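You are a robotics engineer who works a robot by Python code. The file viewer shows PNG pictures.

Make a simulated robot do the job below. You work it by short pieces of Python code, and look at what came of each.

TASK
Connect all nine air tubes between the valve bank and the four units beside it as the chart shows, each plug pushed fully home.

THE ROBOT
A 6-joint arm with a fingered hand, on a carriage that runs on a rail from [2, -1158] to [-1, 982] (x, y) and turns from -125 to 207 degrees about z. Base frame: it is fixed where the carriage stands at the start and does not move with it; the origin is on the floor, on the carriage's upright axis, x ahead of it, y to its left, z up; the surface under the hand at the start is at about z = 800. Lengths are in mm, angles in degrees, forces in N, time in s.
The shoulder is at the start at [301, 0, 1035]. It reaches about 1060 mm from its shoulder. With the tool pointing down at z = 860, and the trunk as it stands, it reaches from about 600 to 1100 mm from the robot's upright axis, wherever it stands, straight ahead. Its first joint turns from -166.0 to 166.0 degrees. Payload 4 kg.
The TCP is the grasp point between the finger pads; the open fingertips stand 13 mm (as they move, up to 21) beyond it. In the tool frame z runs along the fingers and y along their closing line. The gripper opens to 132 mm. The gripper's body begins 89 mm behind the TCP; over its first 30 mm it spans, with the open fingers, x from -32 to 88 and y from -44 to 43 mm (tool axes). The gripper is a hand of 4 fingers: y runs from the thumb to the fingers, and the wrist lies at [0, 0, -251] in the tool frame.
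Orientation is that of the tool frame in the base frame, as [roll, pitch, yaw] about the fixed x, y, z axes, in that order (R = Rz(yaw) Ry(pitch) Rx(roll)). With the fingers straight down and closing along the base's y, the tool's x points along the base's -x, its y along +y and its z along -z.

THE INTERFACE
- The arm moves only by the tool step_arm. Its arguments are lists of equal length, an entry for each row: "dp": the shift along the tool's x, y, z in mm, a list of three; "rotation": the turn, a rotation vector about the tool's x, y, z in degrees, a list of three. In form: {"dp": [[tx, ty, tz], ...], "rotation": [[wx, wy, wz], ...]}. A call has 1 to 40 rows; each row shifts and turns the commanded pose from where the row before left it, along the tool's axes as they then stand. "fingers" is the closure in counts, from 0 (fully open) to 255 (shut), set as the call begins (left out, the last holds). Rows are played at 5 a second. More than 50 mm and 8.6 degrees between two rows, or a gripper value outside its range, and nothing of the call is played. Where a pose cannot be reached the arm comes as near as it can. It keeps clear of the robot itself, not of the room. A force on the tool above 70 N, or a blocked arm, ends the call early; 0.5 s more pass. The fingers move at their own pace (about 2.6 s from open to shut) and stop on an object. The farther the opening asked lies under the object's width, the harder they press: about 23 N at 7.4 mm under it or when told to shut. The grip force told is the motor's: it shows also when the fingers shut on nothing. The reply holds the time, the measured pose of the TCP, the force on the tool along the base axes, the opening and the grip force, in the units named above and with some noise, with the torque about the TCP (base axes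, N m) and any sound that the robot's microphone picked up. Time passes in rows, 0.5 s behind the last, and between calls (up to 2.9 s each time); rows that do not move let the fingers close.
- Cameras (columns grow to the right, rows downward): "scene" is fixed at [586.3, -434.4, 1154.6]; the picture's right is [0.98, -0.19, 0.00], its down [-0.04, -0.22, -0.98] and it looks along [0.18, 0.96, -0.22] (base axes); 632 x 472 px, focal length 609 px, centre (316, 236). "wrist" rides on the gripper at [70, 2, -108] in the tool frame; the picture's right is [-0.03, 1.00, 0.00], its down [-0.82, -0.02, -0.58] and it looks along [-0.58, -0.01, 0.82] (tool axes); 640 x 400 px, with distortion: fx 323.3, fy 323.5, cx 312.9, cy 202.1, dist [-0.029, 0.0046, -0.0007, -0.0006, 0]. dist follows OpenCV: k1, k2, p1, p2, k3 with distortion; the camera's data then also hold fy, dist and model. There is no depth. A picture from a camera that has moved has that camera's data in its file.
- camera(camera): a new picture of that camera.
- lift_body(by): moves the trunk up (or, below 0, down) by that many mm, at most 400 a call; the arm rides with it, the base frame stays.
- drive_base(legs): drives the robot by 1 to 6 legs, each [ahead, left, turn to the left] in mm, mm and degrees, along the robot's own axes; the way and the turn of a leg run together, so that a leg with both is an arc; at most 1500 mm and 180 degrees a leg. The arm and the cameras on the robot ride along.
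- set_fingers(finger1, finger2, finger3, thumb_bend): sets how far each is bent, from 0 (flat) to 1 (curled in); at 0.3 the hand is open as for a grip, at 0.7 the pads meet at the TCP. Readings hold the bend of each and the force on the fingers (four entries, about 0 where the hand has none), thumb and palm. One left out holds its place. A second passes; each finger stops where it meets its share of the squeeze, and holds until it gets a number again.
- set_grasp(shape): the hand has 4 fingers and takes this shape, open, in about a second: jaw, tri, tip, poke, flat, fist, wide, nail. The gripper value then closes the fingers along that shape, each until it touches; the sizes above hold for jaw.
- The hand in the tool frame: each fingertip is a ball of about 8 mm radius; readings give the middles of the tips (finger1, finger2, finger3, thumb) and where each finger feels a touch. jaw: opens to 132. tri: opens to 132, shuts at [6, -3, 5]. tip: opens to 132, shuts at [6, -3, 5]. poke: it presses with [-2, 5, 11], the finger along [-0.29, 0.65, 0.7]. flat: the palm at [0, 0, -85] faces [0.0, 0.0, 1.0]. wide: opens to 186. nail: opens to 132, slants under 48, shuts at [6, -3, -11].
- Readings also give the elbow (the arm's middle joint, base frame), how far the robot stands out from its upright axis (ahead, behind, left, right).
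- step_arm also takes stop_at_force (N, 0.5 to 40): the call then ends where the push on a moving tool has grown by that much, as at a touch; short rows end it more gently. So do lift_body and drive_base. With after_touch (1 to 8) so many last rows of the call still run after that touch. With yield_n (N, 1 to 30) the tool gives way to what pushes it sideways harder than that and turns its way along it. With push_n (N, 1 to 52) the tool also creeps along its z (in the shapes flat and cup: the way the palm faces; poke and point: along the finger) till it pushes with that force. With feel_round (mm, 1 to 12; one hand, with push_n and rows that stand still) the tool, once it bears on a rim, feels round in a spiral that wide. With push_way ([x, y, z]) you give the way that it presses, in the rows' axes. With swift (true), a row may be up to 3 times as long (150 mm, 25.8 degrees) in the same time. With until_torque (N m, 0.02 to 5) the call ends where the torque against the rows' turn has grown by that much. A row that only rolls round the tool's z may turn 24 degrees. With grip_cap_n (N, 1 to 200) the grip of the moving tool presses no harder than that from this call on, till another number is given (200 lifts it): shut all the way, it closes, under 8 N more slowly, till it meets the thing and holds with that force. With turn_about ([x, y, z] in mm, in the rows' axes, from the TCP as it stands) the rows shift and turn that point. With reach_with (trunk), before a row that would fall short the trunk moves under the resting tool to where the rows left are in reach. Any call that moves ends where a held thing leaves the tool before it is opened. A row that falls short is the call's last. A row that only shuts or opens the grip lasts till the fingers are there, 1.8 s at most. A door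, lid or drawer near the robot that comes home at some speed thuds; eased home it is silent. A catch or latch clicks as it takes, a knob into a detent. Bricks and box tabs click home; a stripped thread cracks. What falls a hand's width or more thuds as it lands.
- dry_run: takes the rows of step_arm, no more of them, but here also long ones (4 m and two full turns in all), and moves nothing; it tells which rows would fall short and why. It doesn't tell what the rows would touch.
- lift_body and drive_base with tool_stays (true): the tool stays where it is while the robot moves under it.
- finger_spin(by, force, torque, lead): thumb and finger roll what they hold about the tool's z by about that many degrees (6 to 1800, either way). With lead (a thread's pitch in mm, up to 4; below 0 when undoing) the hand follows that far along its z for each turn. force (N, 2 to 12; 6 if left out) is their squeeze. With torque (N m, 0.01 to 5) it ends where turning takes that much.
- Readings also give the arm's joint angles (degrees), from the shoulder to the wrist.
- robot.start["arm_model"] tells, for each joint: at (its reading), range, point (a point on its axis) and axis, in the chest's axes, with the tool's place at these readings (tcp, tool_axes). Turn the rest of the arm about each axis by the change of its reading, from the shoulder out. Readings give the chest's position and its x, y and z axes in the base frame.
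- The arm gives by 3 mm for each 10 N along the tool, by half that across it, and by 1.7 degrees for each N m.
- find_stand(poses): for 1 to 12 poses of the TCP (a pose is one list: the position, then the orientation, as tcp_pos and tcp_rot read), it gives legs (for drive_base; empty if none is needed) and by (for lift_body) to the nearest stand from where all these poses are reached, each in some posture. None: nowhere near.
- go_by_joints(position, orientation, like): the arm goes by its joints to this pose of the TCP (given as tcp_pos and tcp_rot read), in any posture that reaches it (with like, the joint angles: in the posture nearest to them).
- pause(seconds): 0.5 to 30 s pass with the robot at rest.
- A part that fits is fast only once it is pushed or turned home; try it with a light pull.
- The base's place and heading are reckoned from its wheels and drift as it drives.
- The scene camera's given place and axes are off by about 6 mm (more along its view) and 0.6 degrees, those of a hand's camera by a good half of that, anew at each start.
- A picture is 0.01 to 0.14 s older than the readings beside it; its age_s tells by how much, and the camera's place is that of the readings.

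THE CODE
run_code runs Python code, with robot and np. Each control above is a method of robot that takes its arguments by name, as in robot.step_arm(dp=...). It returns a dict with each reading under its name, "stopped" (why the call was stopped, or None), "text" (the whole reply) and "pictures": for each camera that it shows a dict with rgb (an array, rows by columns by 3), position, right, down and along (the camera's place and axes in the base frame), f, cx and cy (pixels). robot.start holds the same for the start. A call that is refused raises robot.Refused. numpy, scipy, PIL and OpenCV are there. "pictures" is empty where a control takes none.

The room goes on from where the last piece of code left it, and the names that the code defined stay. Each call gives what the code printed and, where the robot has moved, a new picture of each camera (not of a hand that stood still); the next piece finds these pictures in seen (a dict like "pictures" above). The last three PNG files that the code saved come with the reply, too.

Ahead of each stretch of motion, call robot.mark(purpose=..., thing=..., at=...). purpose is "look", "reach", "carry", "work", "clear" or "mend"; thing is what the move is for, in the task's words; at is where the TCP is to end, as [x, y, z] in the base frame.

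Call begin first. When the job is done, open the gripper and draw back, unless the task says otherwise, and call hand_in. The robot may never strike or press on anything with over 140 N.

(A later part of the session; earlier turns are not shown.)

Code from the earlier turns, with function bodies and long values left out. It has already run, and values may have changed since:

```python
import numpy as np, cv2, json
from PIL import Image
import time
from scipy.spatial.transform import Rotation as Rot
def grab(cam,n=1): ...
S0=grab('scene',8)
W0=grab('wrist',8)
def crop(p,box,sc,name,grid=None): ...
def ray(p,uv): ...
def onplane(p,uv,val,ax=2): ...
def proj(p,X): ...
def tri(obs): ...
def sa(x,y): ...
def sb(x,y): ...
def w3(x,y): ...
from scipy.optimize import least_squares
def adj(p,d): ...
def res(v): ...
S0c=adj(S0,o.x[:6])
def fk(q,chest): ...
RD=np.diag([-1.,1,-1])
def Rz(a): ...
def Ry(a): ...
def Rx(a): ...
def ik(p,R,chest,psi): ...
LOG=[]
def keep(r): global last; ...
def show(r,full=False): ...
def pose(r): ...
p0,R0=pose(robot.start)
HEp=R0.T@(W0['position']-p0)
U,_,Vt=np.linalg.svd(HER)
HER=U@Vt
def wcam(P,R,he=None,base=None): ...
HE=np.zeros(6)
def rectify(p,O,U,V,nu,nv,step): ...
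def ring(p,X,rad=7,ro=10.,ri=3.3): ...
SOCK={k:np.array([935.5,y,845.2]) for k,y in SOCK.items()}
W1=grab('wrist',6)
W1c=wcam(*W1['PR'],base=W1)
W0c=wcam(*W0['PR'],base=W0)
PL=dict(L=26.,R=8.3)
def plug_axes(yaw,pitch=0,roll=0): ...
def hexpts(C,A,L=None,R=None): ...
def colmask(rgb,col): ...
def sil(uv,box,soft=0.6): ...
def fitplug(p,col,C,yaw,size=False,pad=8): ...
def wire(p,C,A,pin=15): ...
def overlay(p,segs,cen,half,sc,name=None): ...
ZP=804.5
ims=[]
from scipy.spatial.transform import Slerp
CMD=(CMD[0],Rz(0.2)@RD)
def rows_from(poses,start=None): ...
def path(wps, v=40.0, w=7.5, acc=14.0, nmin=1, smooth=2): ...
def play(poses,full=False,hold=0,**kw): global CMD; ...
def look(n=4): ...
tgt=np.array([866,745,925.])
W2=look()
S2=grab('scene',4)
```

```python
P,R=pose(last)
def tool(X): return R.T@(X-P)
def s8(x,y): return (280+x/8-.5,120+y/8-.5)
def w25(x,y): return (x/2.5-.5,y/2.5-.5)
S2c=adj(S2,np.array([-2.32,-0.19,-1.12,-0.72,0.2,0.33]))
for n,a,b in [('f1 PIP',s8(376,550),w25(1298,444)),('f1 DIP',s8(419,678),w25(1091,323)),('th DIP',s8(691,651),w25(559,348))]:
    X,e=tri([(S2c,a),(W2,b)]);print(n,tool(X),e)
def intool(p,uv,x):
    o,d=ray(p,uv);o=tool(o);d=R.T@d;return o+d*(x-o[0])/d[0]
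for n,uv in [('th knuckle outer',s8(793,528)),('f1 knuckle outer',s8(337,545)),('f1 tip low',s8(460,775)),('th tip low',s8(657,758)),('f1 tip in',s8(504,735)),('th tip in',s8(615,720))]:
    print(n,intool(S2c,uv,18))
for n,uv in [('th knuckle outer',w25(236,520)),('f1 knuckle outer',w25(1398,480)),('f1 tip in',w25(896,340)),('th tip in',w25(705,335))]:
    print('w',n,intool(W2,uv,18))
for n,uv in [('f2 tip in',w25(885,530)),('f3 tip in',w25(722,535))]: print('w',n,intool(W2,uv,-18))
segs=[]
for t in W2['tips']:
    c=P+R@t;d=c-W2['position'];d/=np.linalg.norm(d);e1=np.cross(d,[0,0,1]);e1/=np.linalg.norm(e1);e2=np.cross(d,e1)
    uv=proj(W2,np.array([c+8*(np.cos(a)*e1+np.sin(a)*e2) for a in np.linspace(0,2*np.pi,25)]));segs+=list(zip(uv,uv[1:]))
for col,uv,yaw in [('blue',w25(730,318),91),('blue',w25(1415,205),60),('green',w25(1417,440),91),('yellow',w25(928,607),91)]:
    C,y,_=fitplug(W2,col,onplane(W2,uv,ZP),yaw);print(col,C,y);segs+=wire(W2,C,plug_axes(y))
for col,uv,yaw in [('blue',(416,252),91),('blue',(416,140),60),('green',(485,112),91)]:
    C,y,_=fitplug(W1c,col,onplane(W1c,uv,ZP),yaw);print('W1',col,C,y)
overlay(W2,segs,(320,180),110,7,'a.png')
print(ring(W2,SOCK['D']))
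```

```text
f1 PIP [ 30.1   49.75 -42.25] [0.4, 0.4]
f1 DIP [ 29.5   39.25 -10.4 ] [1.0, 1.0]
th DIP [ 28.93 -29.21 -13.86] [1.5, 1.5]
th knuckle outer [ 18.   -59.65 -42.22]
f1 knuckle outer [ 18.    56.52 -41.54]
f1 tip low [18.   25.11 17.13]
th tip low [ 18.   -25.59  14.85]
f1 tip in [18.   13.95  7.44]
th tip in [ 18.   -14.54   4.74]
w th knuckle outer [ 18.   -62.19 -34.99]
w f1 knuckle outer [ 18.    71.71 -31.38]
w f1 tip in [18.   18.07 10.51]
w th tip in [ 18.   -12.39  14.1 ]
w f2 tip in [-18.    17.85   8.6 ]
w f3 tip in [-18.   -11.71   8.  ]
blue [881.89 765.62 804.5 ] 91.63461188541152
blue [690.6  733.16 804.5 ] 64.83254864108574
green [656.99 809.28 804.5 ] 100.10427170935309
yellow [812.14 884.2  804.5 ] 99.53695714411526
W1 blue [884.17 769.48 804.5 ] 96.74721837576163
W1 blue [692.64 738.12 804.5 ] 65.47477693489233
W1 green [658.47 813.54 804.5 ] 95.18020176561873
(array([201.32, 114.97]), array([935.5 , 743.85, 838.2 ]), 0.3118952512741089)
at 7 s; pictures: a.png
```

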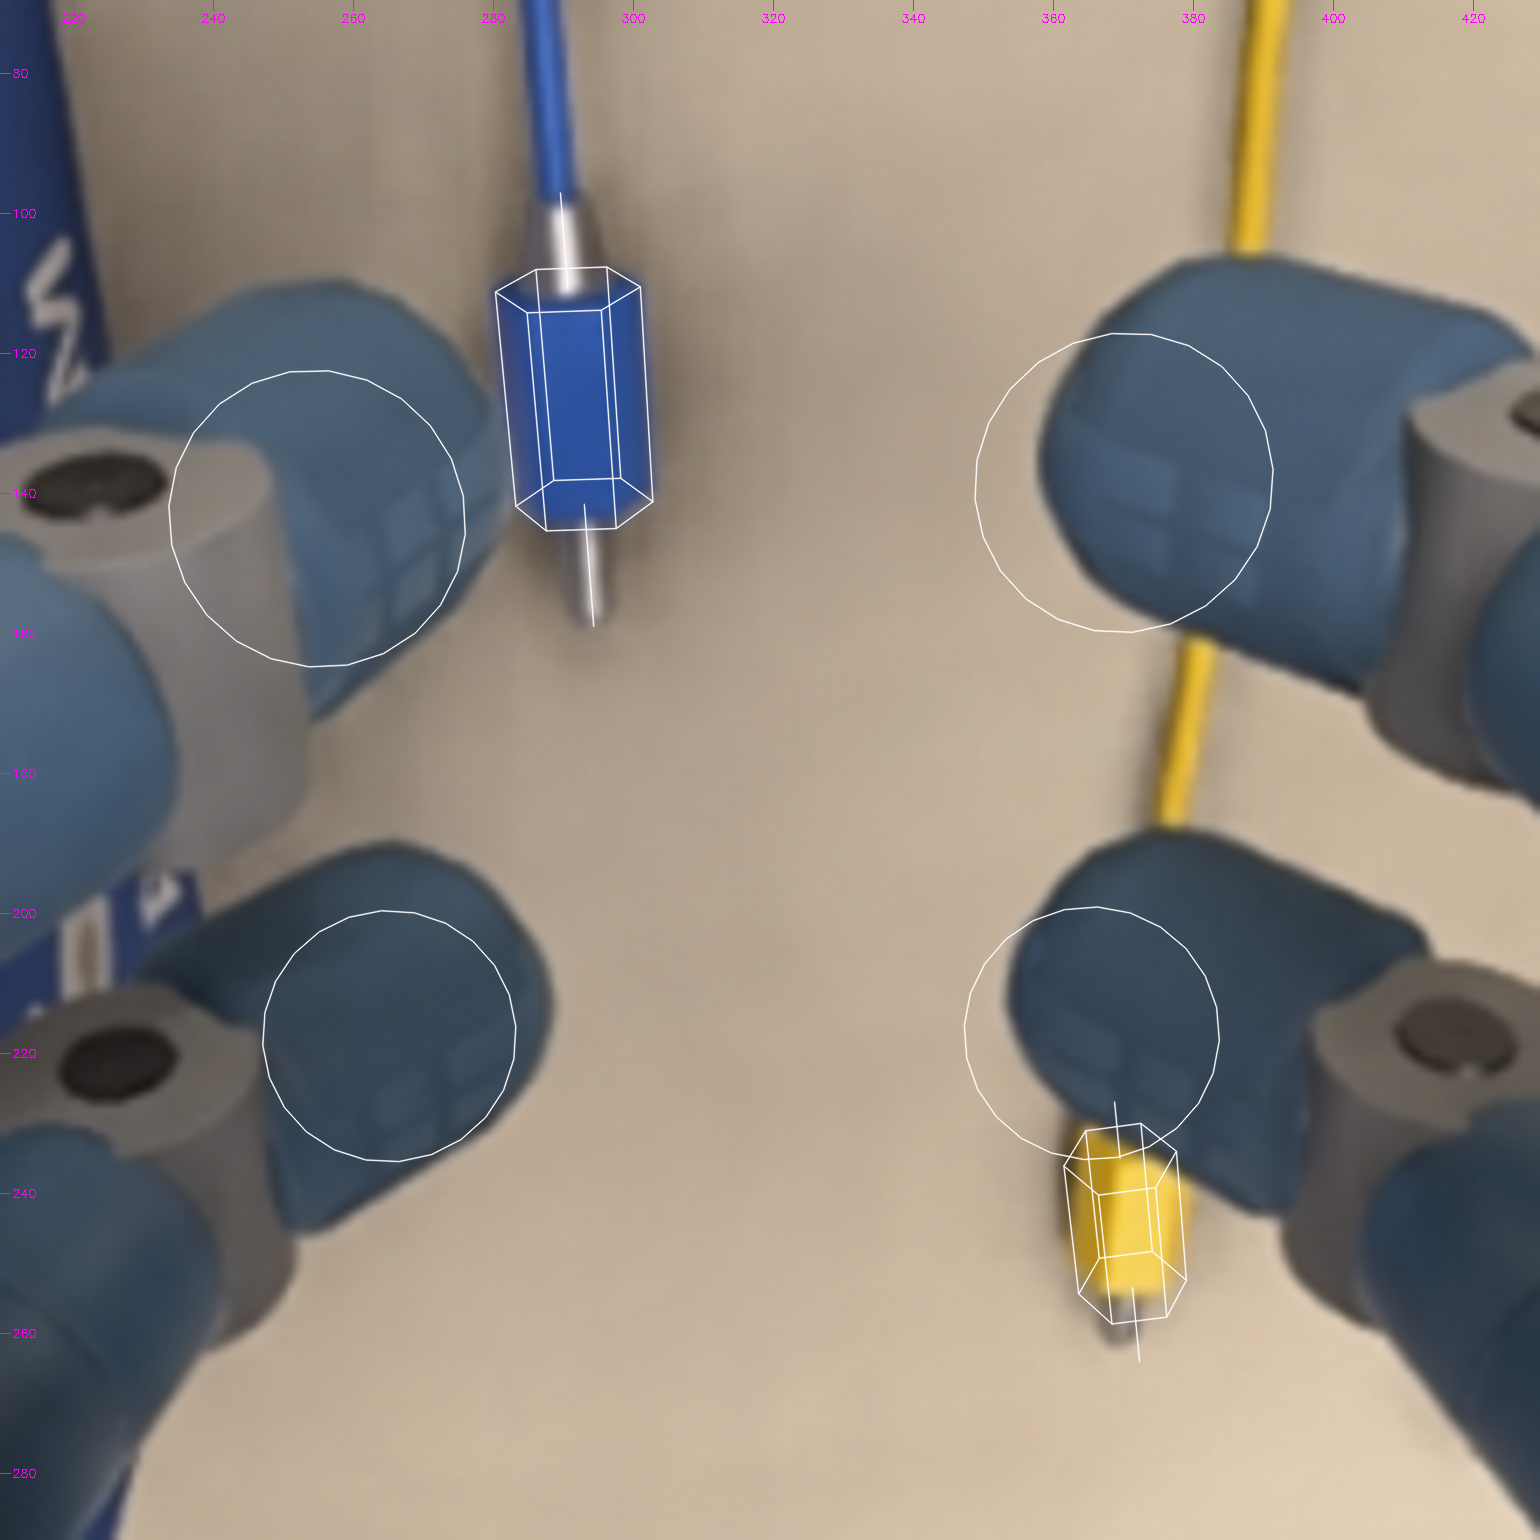

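```python
VIEWS={'W0':W0,'W1':W1,'W2':W2}
OBS=[]  # (view,name,uv,sigma)
PTS={}
for k,X in SOCK.items():
    PTS[k]=X.copy()
    for vn,p in (('W0',W0c),('W1',W1c),('S',S0c)):
        uv=proj(p,X)
        if 8<uv[0]<625 and 8<uv[1]<p['rgb'].shape[0]-8:
            a,b,c=ring(p,X,rad=5)
            if c>(.6 if vn=='S' else .9): OBS.append((vn,k,a,.3 if vn=='S' else .2))
OBS.append(('W2','D',np.array(w25(508,286)),.8))
PLUG0={'b1f':('blue',554,725,90),'orf':('orange',589,840,83),'b4f':('blue',884,769,91),'b2f':('blue',692,738,63),'grf':('green',658,813,95),'b3f':('blue',706,669,90),'rdf':('red',632,937,92),
 'orn':('orange',603.5,295.5,-89),'b2n':('blue',629,197.5,-92),'b3n':('blue',713,122,-90),'b4n':('blue',902,223,-90),'grn':('green',703,268,-85),'yen':('yellow',823,337,-90)}
vis={'W0':['orn','b2n','b3n','b4n','grn','yen'],'W1':['b1f','orf','b4f','b2f','grf','b3f','rdf','orn','grn'],'W2':['b4f','b2f']}
for k,(col,x,y,yaw) in PLUG0.items():
    PTS[k]=np.array([x,y,ZP])
    for vn,p in (('W0',W0c),('W1',W1c),('W2',W2),('S',S0c)):
        if vn=='S' or k in vis[vn]:
            C,yy,_=fitplug(p,col,PTS[k],yaw,pad=5 if vn!='S' else 4);OBS.append((vn,k,proj(p,C),.5))
OBS+=[('W2','vtop',np.array(w25(424,235)),.6),('W1','vtop',np.array([160+1394/6-.5,230+513/6-.5]),.6),('S','vtop',np.array(sa(205,226)),.6),
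      ('W2','vbot',np.array(w25(536,142)),.6),('W1','vbot',np.array([160+1334/6-.5,230+258/6-.5]),.6),('S','vbot',np.array(sa(200,463)),.6)]
PTS['vtop']=np.array([936,718,882.]);PTS['vbot']=np.array([936,718,798.])
SYM=[((281.5,137),(358,135),[18,0.1,6]),((288.5,212),(353.5,211),[-18,0.45,6]),((152,141),(489.5,131),[18,0,6]),((177,212),(466,213),[-18,.4,6])]
TOUCH=[]
SC=np.array([-2.32,-0.19,-1.12,-0.72,0.2,0.33])
def BA(verbose=True):
    global HE,SC,ZP,S0c
    names=list(PTS);vn=list(VIEWS);idx={n:i for i,n in enumerate(names)}
    def unpack(v): return v[:6],v[6:12],v[12:16],v[16:16+6*len(vn)].reshape(-1,6),v[16+6*len(vn):].reshape(-1,3)
    def cams(he,sc,dv):
        c={'S':adj(S0,sc)}
        for n,d in zip(vn,dv):
            P,R=VIEWS[n]['PR'];c[n]=wcam(P+d[:3],Rot.from_rotvec(np.radians(d[3:])).as_matrix()@R,he)
        return c
    def res(v):
        he,sc,g,dv,X=unpack(v);c=cams(he,sc,dv);r=[he[:3]/3,he[3:]/.4,sc[:3]/6,sc[3:]/.6]
        for n,d in zip(vn,dv): r.append(d/([3,3,.4,.1,.1,.3] if n=='W0' else [.4,.4,.4,.1,.1,.1]))
        for a,n,uv,sg in OBS: r.append((proj(c[a],X[idx[n]])-uv)/sg)
        for n in names:
            x=X[idx[n]]
            if n in SOCK: r.append([(x[2]-g[0])/.1,(x[0]-g[2]-g[3]*(x[1]-460)/1000)/.1])
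            elif n=='vbot': r.append([(x[2]-g[1]+6.5)/.4])
            elif n!='vtop': r.append([(x[2]-g[1])/.2])
        for grp in('P87654321','DCBA'):
            for a,b in zip(grp,grp[1:]): r.append([(X[idx[b],1]-X[idx[a],1]-34)/.15])
        c0=wcam(np.zeros(3),np.eye(3),he)
        for a,b,x in SYM: r.append([(proj(c0,np.array(x,float))[0]-(a[0]+b[0])/2)/.7])
        for z,sg in TOUCH: r.append([(g[1]-6.5-z)/sg])
        return np.concatenate(r)
    v0=np.r_[HE,SC,845,ZP,935.5,0,np.zeros(6*len(vn)),np.array([PTS[n] for n in names]).ravel()]
    o=least_squares(res,v0,loss='soft_l1',f_scale=1.5)
    HE,SC,g,dv,X=unpack(o.x);ZP=g[1];S0c=adj(S0,SC)
    for n,x in zip(names,X):
        PTS[n]=x.copy()
        if n in SOCK: SOCK[n]=x.copy()
    c=cams(HE,SC,dv)
    if verbose:
        print('HE',HE,'SC',SC,'g',g,'cost',o.cost)
        for n,d in zip(vn,dv): print(n,d)
        for a,n,uv,sg in OBS:
            e=proj(c[a],X[idx[n]])-uv
            if np.linalg.norm(e)>3*sg: print('  big',a,n,e)
t=time.time();BA();print(time.time()-t)
for k,v in PTS.items(): print(k,v)
```

```text
HE [-1.7  -3.25 -0.22 -0.19  0.12  0.09] SC [ 0.1   0.43  0.46 -0.74  0.68  0.31] g [845.1  805.36 934.31   1.04] cost 14.759825260777639
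W0 [-0.46  0.31  0.01 -0.02  0.02  0.03]
W1 [-0.06 -0.11 -0.07  0.03  0.    0.02]
W2 [ 0.07  0.1   0.06  0.01  0.01 -0.05]
7.559485197067261
OUT [933.9   72.28 845.08]
DOWN [933.99 149.32 845.09]
UP [934.04 199.27 845.1 ]
SHUT [934.11 267.25 845.1 ]
OPEN [934.16 317.28 845.1 ]
P [934.24 386.65 845.09]
8 [934.28 420.61 845.1 ]
7 [934.31 454.6  845.1 ]
6 [934.34 488.6  845.1 ]
5 [934.38 522.6  845.1 ]
4 [934.41 556.6  845.1 ]
3 [934.44 590.61 845.1 ]
2 [934.49 624.61 845.09]
1 [934.51 658.64 845.1 ]
D [934.6  741.57 845.1 ]
C [934.64 775.54 845.09]
B [934.67 809.52 845.1 ]
A [934.71 843.51 845.1 ]
b1f [555.19 722.31 805.36]
orf [589.81 838.18 805.34]
b4f [884.48 766.62 805.35]
b2f [693.2  735.1  805.37]
grf [659.53 811.26 805.37]
b3f [706.77 666.88 805.36]
rdf [633.07 930.31 805.34]
orn [604.05 293.84 805.27]
b2n [629.16 195.51 805.37]
b3n [712.89 120.37 805.35]
b4n [901.13 220.06 805.35]
grn [702.82 265.74 805.57]
yen [821.22 334.14 805.37]
vtop [935.87 719.06 881.42]
vbot [935.43 718.56 798.81]
at 7 s; pictures: none, as the robot has not moved
```

```python
GP=np.array([-18,0.2,5.])
def gp(X,R): return (np.array(X,float)-R@GP,R)
def fv(w): return int(round(255*(1-(w+.6)/132)))
ZT=ZP-6.5
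Rl=Ry(-14)@Rz(90.5)@RD
G=np.array([883.3,762.6,0])
zc=ZT+8+20*np.sin(np.radians(14))
robot.mark(purpose='reach',thing='far plug of the first blue tube',at=gp([G[0],G[1],zc],Rl)[0].round().tolist())
r=play(path([gp([G[0]-6,G[1],zc+60],Rl),gp([G[0],G[1],zc+14],Rl)]),True,fingers=fv(24))
W3=look()
C,y,_=fitplug(W3,'blue',PTS['b4f'],91,pad=2);print(C,y)
overlay(W3,wire(W3,PTS['b4f'],plug_axes(91.6)),(320,200),110,6,'a.png')
crop(grab('scene',3),(280,160,440,290),8,'b.png',20)
```

```text
t 8.5 pos [881.0, 744.0, 831.6] rot [-166.2, -0.2, -89.3] F [-1.5, -0.5, -0.1] w 25.2 gf 0.1 stop None
   bend [0.63, 0.63, 0.63, 0.62] ff [0.0, 0.0, 0.1, 0.0, 0.0, 0.0] tips [[18.5, 19.2, 5.1], [-17.7, 20.1, 5.3], [-17.9, -20.8, 4.8], [17.4, -20.6, 5.6]] q [-26.8, 40.6, 0.0, 97.9, -12.6, 29.7, -143.3] M [0.0, 0.01, 0.02]
    rows 6 err [-1.44 -0.6   0.96] [-0.08  0.2   0.21]
[883.55 766.45 805.35] 92.0317565704205
at 8 s; pictures: scene, wrist, a.png, b.png
```

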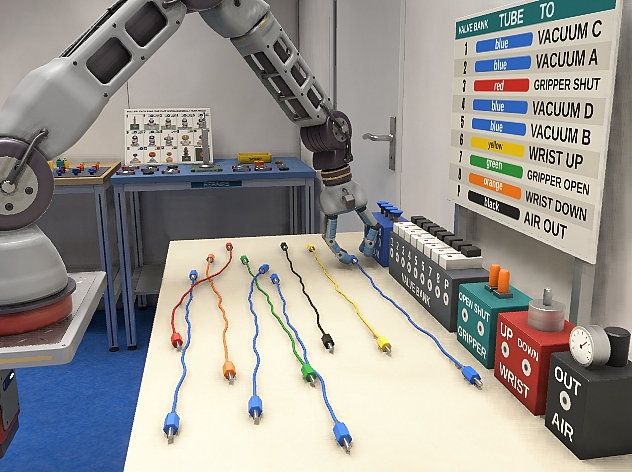

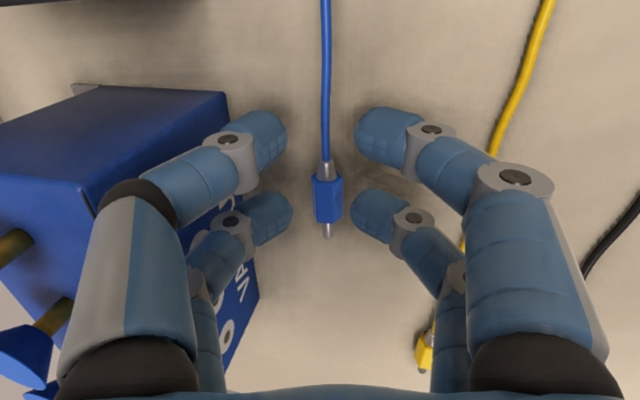

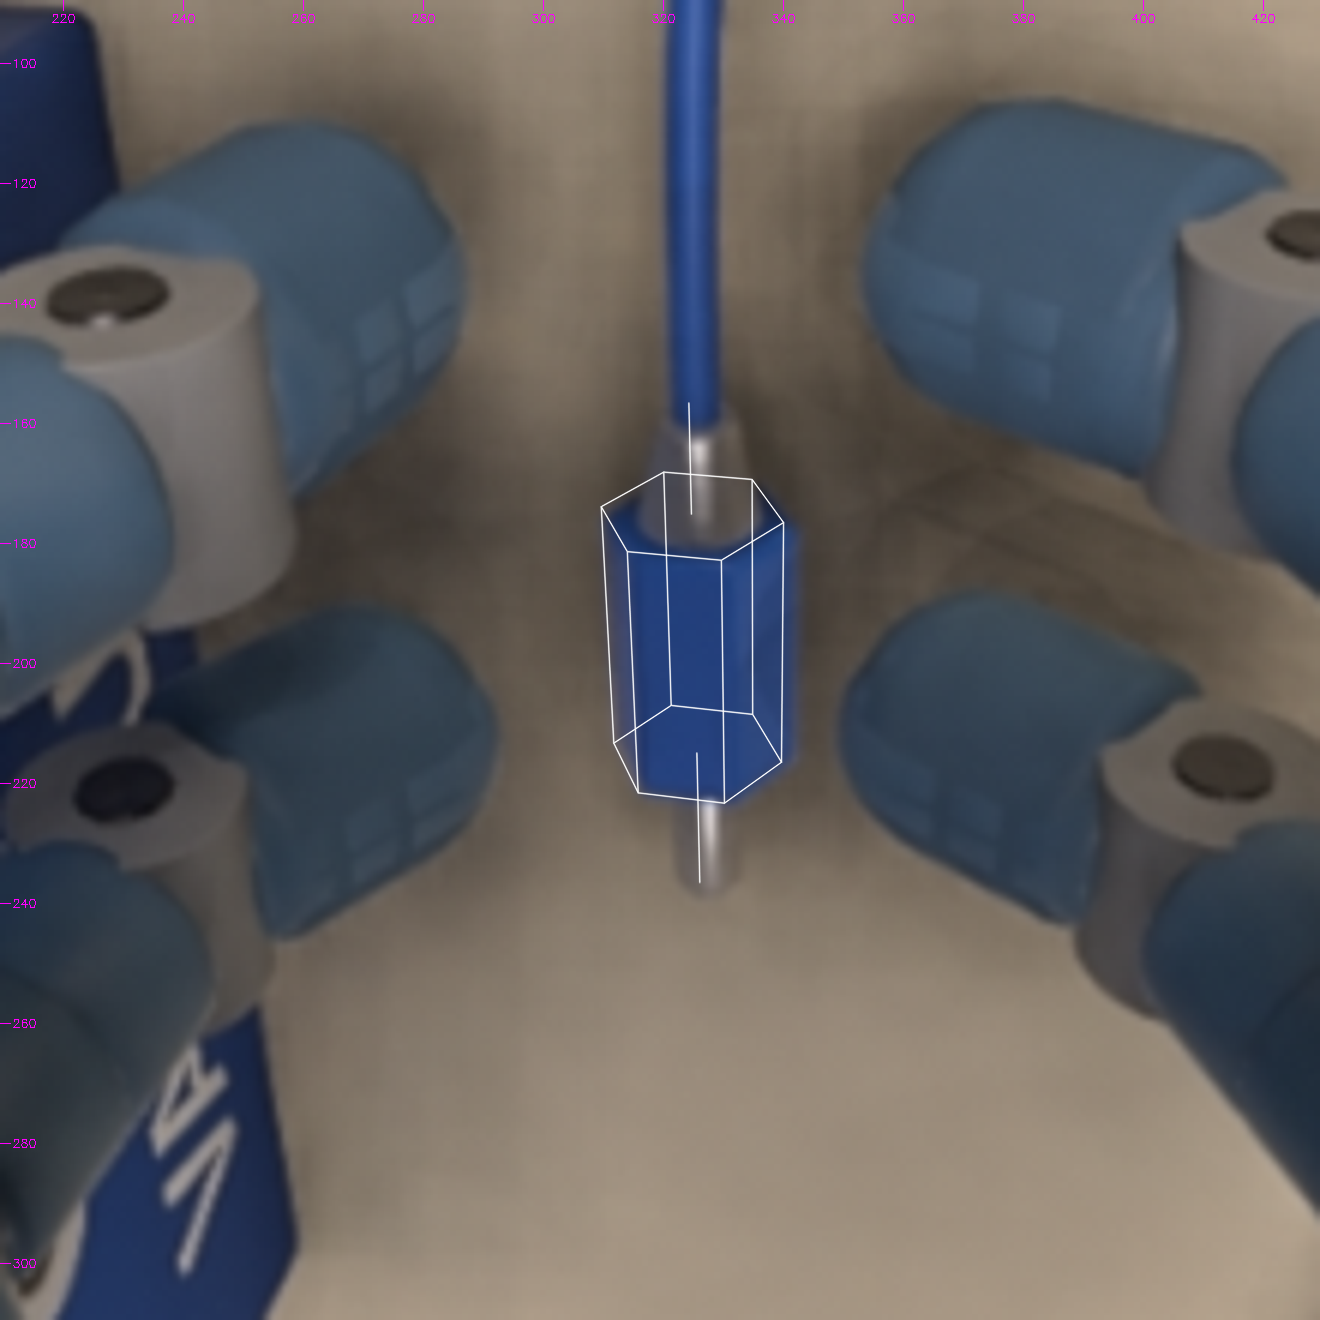

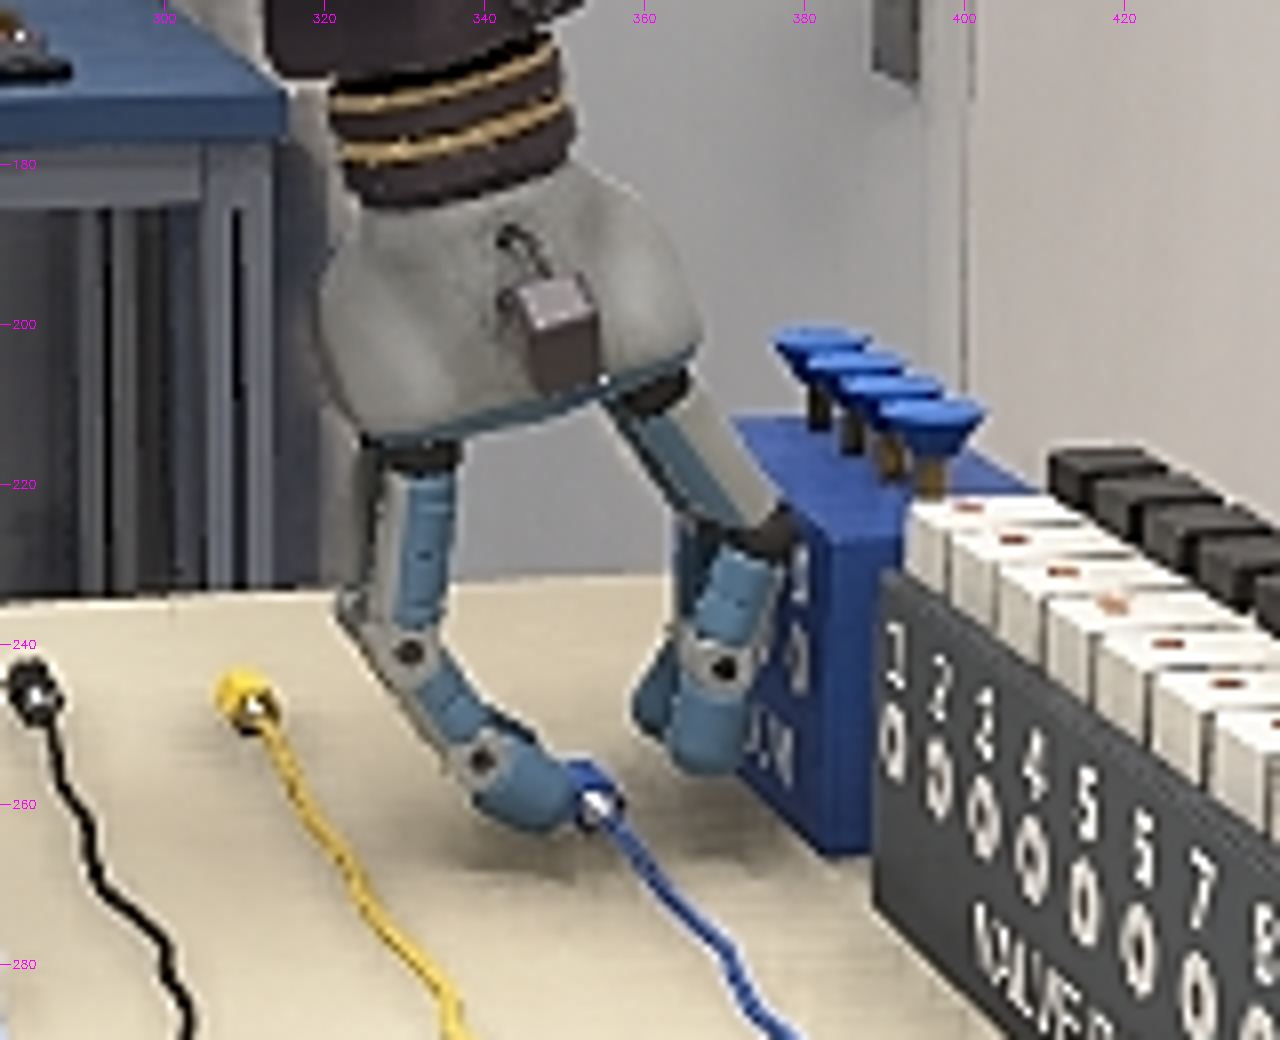

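```python
def line(P0,R,d,steps):
    d=np.array(d,float);return [(P0+d*s,R) for s in np.cumsum(steps)]
r=play(line(CMD[0],CMD[1],[0,0,-1],[3,3,2,2,1.5,1.2,1.2,1.2,1.2,1.2,1.2]),True,stop_at_force=2.5)
P,R=pose(r);print([ (P+R@np.array(t)).round(1) for t in r['fingertips']])
print(r['text'])
```

```text
t 10.6 pos [881.3, 743.5, 818.0] rot [-166.2, -0.2, -89.3] F [-0.5, -0.3, 0.4] w 25.2 gf 0.0 stop stopped in row 8: the force on the tool changed by as much as was asked; the commanded pose now lies on the row's line, as far along as the tool got
    ['touch: [-, [-20.5, 18.5, 14.1], -, -]', "stopped in row 8: the force on the tool changed by as much as was asked; the commanded pose now lies on the row's line, as far along as the tool got"]
   bend [0.63, 0.63, 0.63, 0.62] ff [0.1, 0.5, 0.0, 0.0, 0.0, 0.1] tips [[18.5, 19.2, 5.1], [-17.7, 20.1, 5.3], [-17.9, -20.8, 4.8], [17.4, -20.6, 5.6]] q [-26.8, 41.8, 0.0, 98.1, -13.1, 28.4, -142.7] M [0.01, 0.01, 0.01]
    rows 11 err [-1.14 -1.1   6.06] [-0.08  0.2   0.21]
[array([864.1, 724.8, 808.5]), array([862.8, 760.9, 808. ]), array([902.4, 761.7, 818.2]), array([902.9, 726.4, 817.5])]
time: 10.6
tcp_pos: [881.3, 743.5, 818.0]
tcp_rot: [-166.2, -0.2, -89.3]
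force: [-0.5, -0.3, 0.4]
moment: [0.01, 0.01, 0.01]
gripper_width: 25.2
gripper_force: 0.0
shape: jaw
bend: [0.63, 0.63, 0.63, 0.62]
finger forces: [0.1, 0.5, 0.0, 0.0, 0.0, 0.1]
fingertips: [[18.5, 19.2, 5.1], [-17.7, 20.1, 5.3], [-17.9, -20.8, 4.8], [17.4, -20.6, 5.6]]
touch: [-, [-20.5, 18.5, 14.1], -, -]
joint angles: [-26.8, 41.8, 0.0, 98.1, -13.1, 28.4, -142.7]
elbow: [576.8, 621.0, 1325.9]
joints allow a turn about the tool's z of: [310.0, -30.0]
trunk travel left (down, up): [-350.0, 278.0]
robot x, y, heading: [-1.6, 477.5, 0.1]
stands out: [934.0, 300.0, 735.0, 1865.0]
chest position: [299.7, 478.8, 1035.4]
chest axes: [[1.0, 0.0038, 0.0], [-0.0038, 1.0, 0.0], [0.0, 0.0, 1.0]]
stopped in row 8: the force on the tool changed by as much as was asked; the commanded pose now lies on the row's line, as far along as the tool got
at 11 s; pictures: scene, wrist
```

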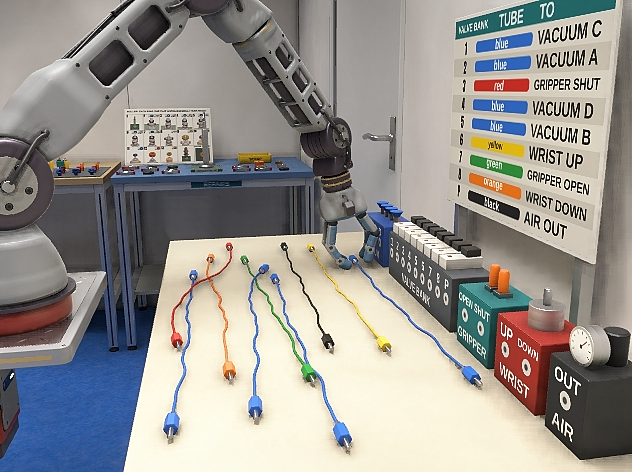

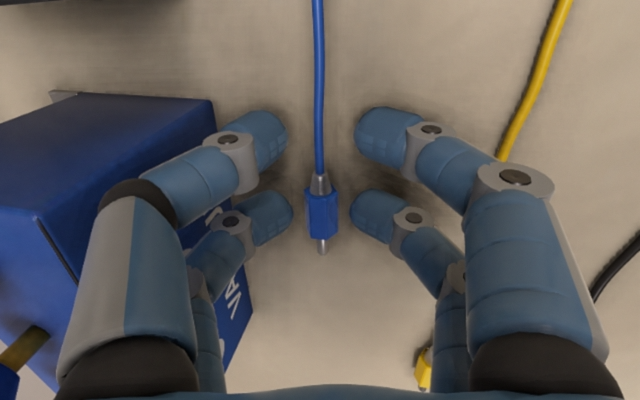

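```python
TOUCH.append((800.0,.4)); ZT=800.;ZP=806.5
ps=[]
for th in (11,7,3,0):
    Rt=Ry(-th)@Rz(90.8)@RD;t=np.radians(th)
    ps.append(gp([930.5-59*np.cos(t)+47*np.sin(t),762.3,808.7+20.4*np.sin(t)],Rt))
robot.mark(purpose='reach',thing='far plug of the first blue tube',at=ps[-1][0].round().tolist())
r=play(ps,True)
r=play([CMD],True,fingers=fv(6.5),hold=1)
print([l for l in r['text'].split('\n') if 'touch' in l])
W4=look();overlay(W4,[],(320,200),110,6,'a.png')
```

```text
t 11.8 pos [872.8, 743.7, 813.6] rot [-179.9, 0.2, -89.4] F [0.8, -0.5, 3.1] w 25.3 gf 0.1 stop None
    ['touch: [[20.1, 19.1, 14.3], [-16.3, 19.4, 14.1], [-17.3, -19.1, 13.2], [20.0, -23.0, 13.9]]']
   bend [0.63, 0.63, 0.62, 0.62] ff [1.1, 0.6, 1.0, 0.1, 0.4, 0.0] tips [[18.5, 19.2, 5.1], [-17.7, 20.1, 5.3], [-18.3, -20.8, 4.8], [17.4, -20.6, 5.6]] q [-24.7, 46.2, 0.0, 88.1, 0.2, 45.5, -155.8] M [0.0, 0.0, 0.02]
    rows 4 err [ 0.85 -0.6  -0.1 ] [ 0.2 -0.1 -0.2]
t 12.8 pos [872.9, 743.7, 813.5] rot [-179.8, 0.2, -89.4] F [-0.2, 0.4, 1.2] w 11.7 gf 17.2 stop None
    ['mean force: [0.05, 0.33, 2.45]', 'touch: [-, [-18.4, 7.7, 7.7], [-18.0, -7.7, 7.6], -]']
   bend [0.69, 0.67, 0.67, 0.67] ff [0.0, 3.6, 3.4, 0.0, 0.0, 0.0] tips [[17.8, 10.8, 3.6], [-17.5, 13.5, 5.3], [-17.8, -13.9, 5.9], [18.1, -10.6, 3.7]] q [-24.7, 46.1, 0.0, 88.2, 0.2, 45.4, -155.8] M [0.04, 0.0, -0.04]
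    rows 2 err [ 0.95 -0.6  -0.2 ] [ 0.2 -0.2 -0.2]
['touch: [-, [-18.4, 7.7, 7.7], [-18.0, -7.7, 7.6], -]']
at 13 s; pictures: scene, wrist, a.png
```

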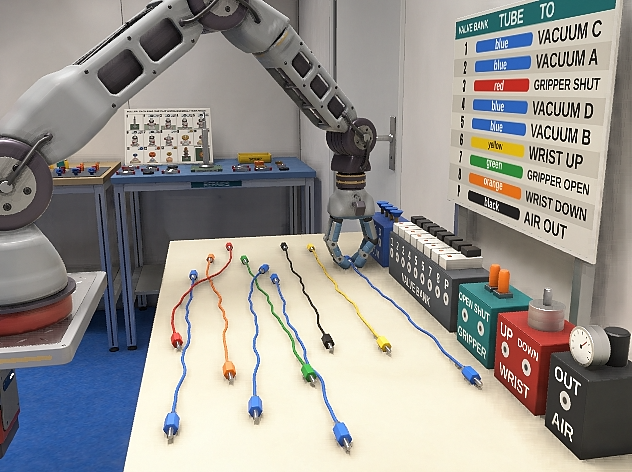

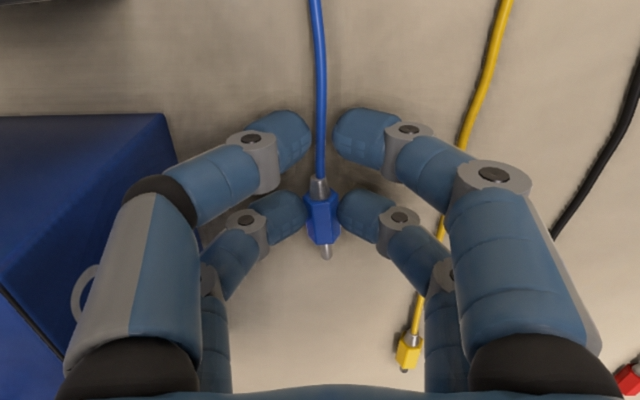

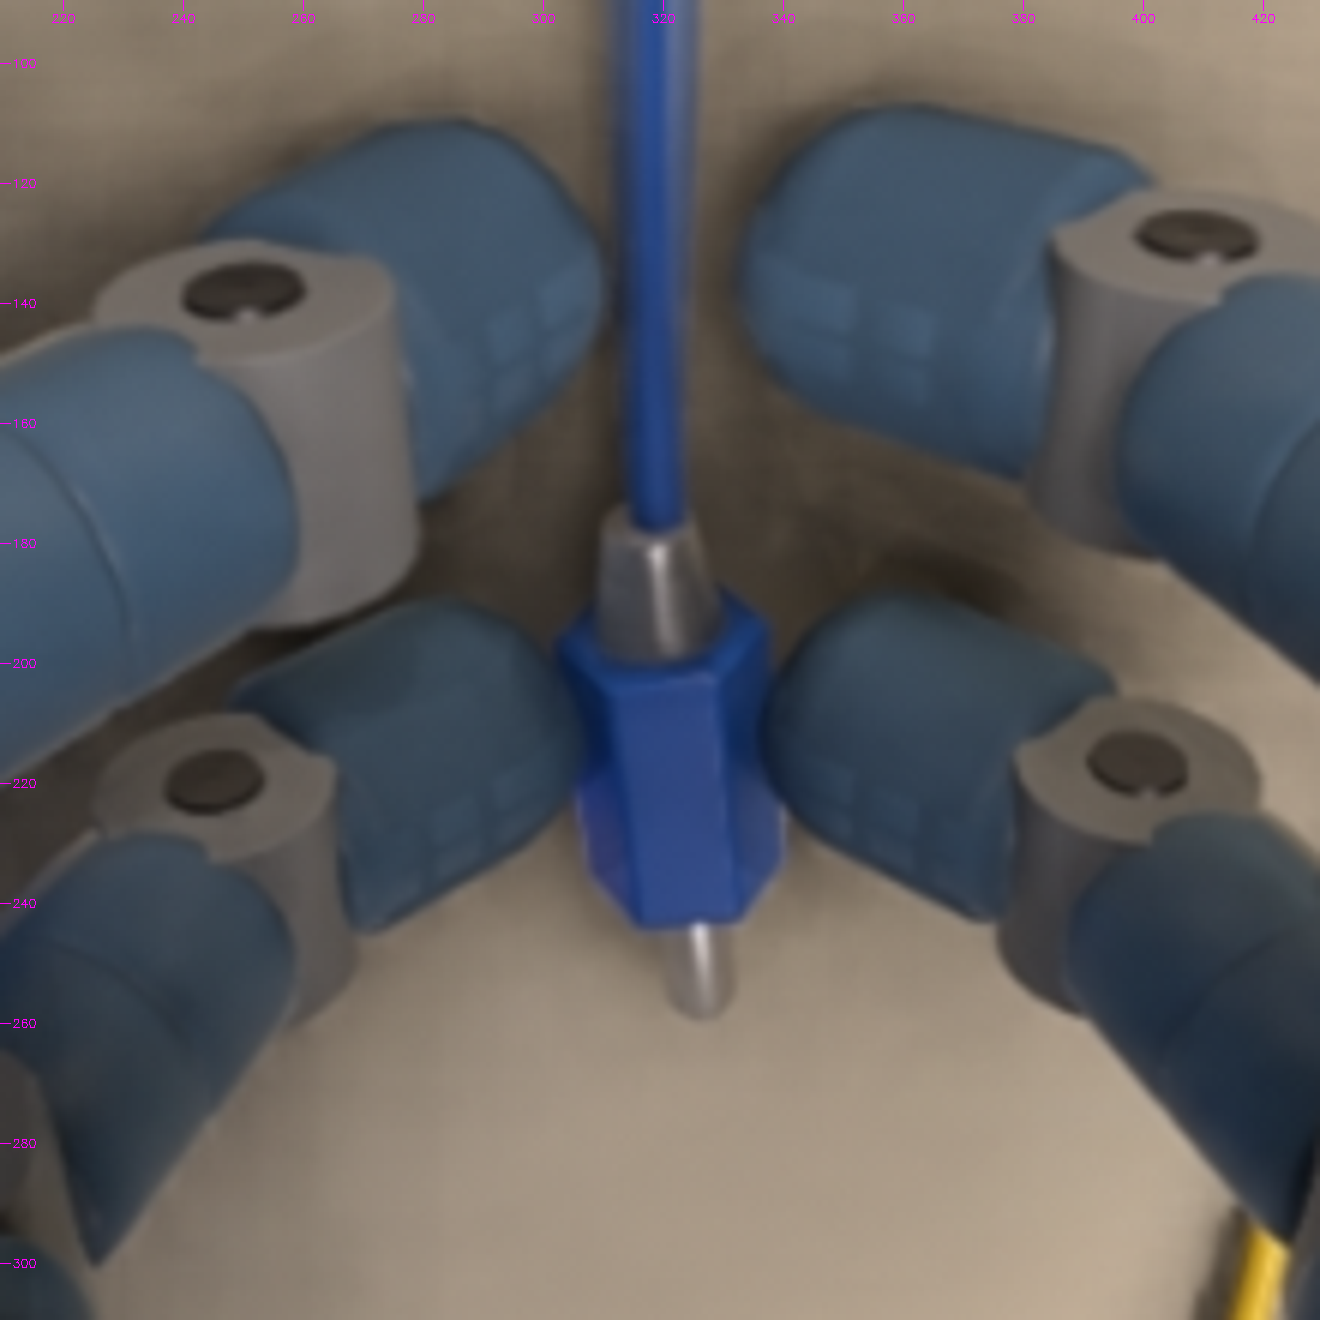

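```python
robot.mark(purpose='carry',thing='far plug of the first blue tube',at=[868,745,840])
P0,Rc=CMD
r=play([(P0,Rc),(P0+[0,0,2],Rc),(P0+[-1,0,8],Rc),(P0+[-3,1,18],Rc),(P0+[-5,2,27],Rc)],True,fingers=255)
W5=look();overlay(W5,[],(320,200),110,6,'a.png')
crop(grab('scene',3),(300,190,400,290),10,'b.png',20)
```

```text
t 14.4 pos [867.5, 745.9, 839.9] rot [-179.8, 0.2, -89.4] F [0.3, -0.5, -0.7] w 4.1 gf 9.4 stop None
   bend [0.71, 0.71, 0.71, 0.7] ff [0.1, 0.0, 0.0, 0.0, 0.1, 0.0] tips [[18.2, 7.7, 2.9], [-17.7, 6.0, 2.9], [-18.6, -5.9, 3.4], [18.3, -6.2, 4.4]] q [-25.0, 43.4, 0.0, 88.8, 0.1, 47.6, -155.4] M [-0.03, -0.04, -0.02]
    rows 5 err [ 0.55 -0.4  -0.8 ] [ 0.2 -0.2 -0.2]
at 15 s; pictures: scene, wrist, a.png, b.png
```

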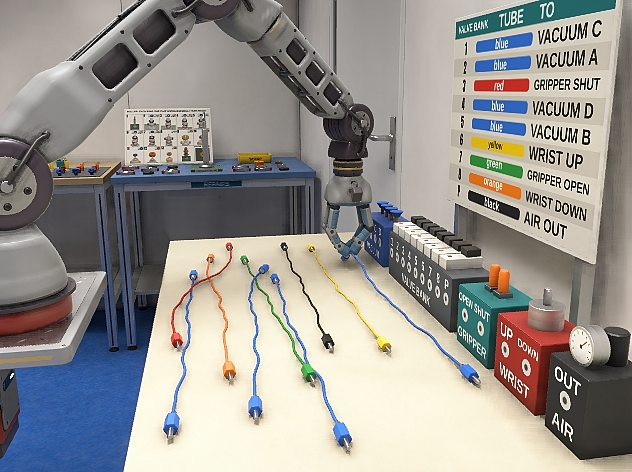

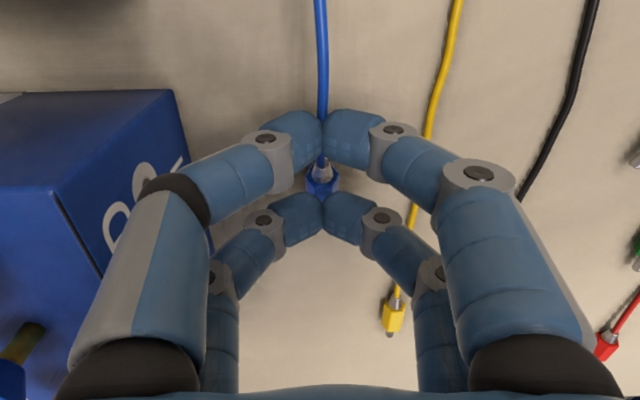

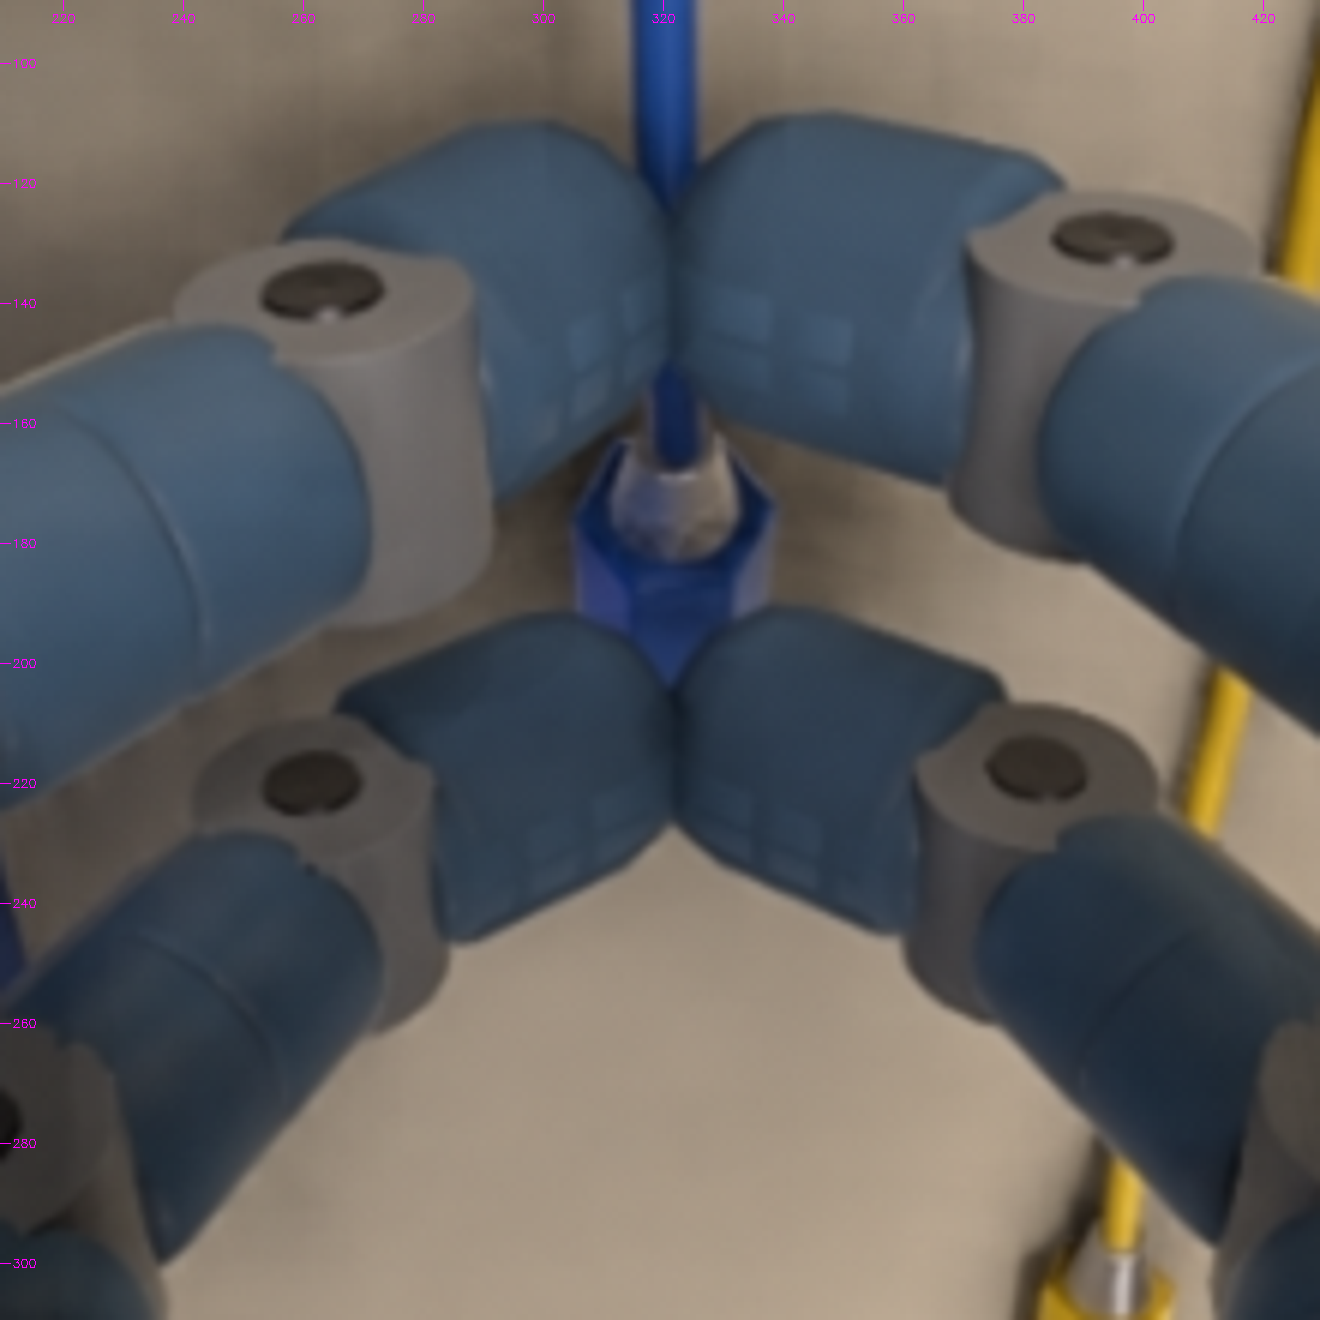

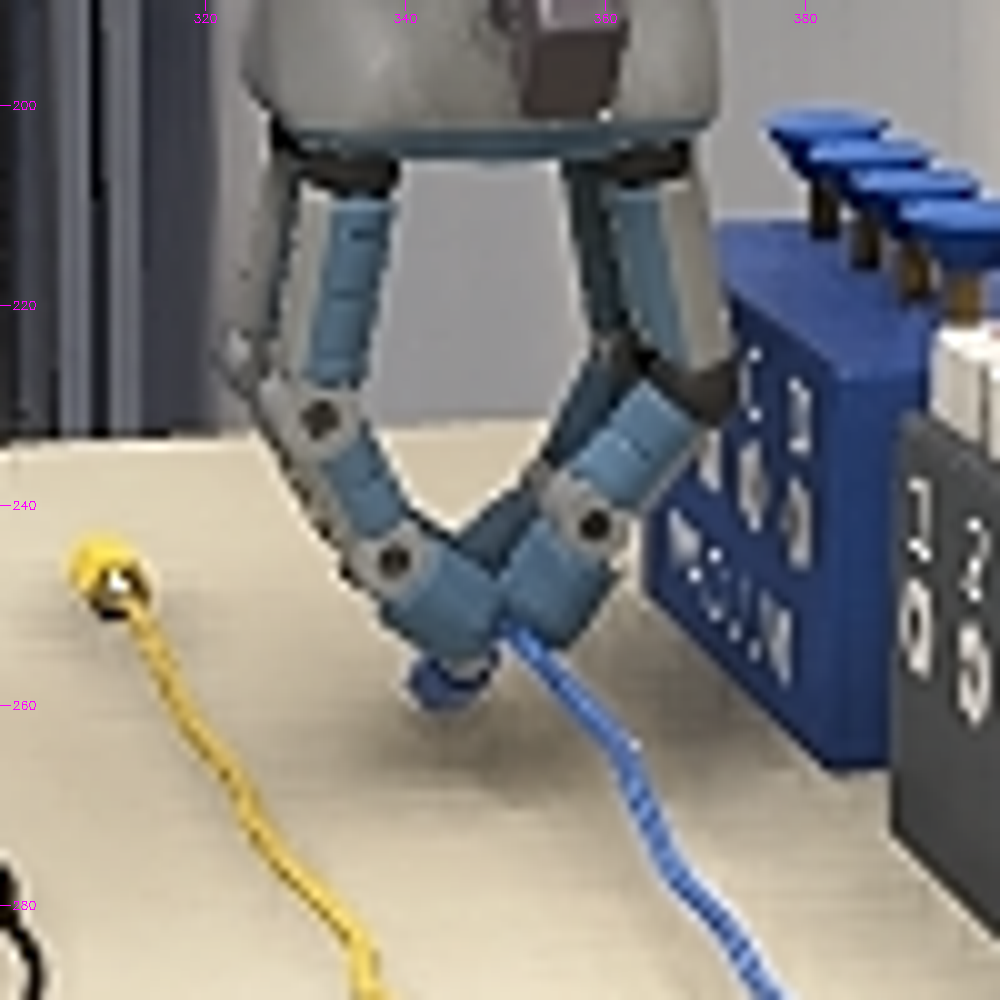

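```python
robot.mark(purpose='mend',thing='far plug of the first blue tube',at=[866,747,816])
P0,Rc=pose(last)[0],CMD[1];CMD=(P0,Rc)
r=play([(P0+[-.5,.5,-5],Rc),(P0+[-1,1,-11],Rc),(P0+[-1,1,-14],Rc)])
r=play([(P0+[-1,1,-15],Rc),(P0+[-1,1,-20],Rc),(P0+[-1,1,-23],Rc)],True,fingers=fv(24))
W6=look();C,y,_=fitplug(W6,'blue',[866,768,806],91,pad=2);print(C,y)
P,R=pose(last);print('in tool',R.T@(C-P))
overlay(W6,wire(W6,C,plug_axes(y)),(320,200),110,6,'a.png')
```

```text
t 15.9 pos [866.4, 746.4, 827.8] rot [-179.8, 0.3, -89.4] F [-0.5, 0.0, 0.8] w 0.3 gf 11.1 stop None
    rows 3 err [-0.1 -0.5  1.9] [ 0.3 -0.2 -0.2]
t 17.6 pos [866.8, 746.4, 818.0] rot [-179.8, 0.2, -89.4] F [1.3, -0.6, -0.8] w 25.8 gf 0.1 stop None
   bend [0.62, 0.63, 0.62, 0.62] ff [0.0, 0.1, 0.3, 0.0, 0.1, 0.1] tips [[17.6, 21.4, 5.1], [-17.7, 19.6, 4.8], [-18.5, -21.0, 5.1], [19.3, -19.9, 5.0]] q [-25.2, 45.3, 0.0, 89.3, 0.1, 45.2, -155.3] M [-0.03, 0.01, -0.01]
    rows 3 err [ 0.3 -0.5  1.1] [ 0.2 -0.2 -0.2]
[874.42 766.24 806.  ] 82.57763593773642
in tool [-19.71  -7.79  12.1 ]
at 18 s; pictures: scene, wrist, a.png
```

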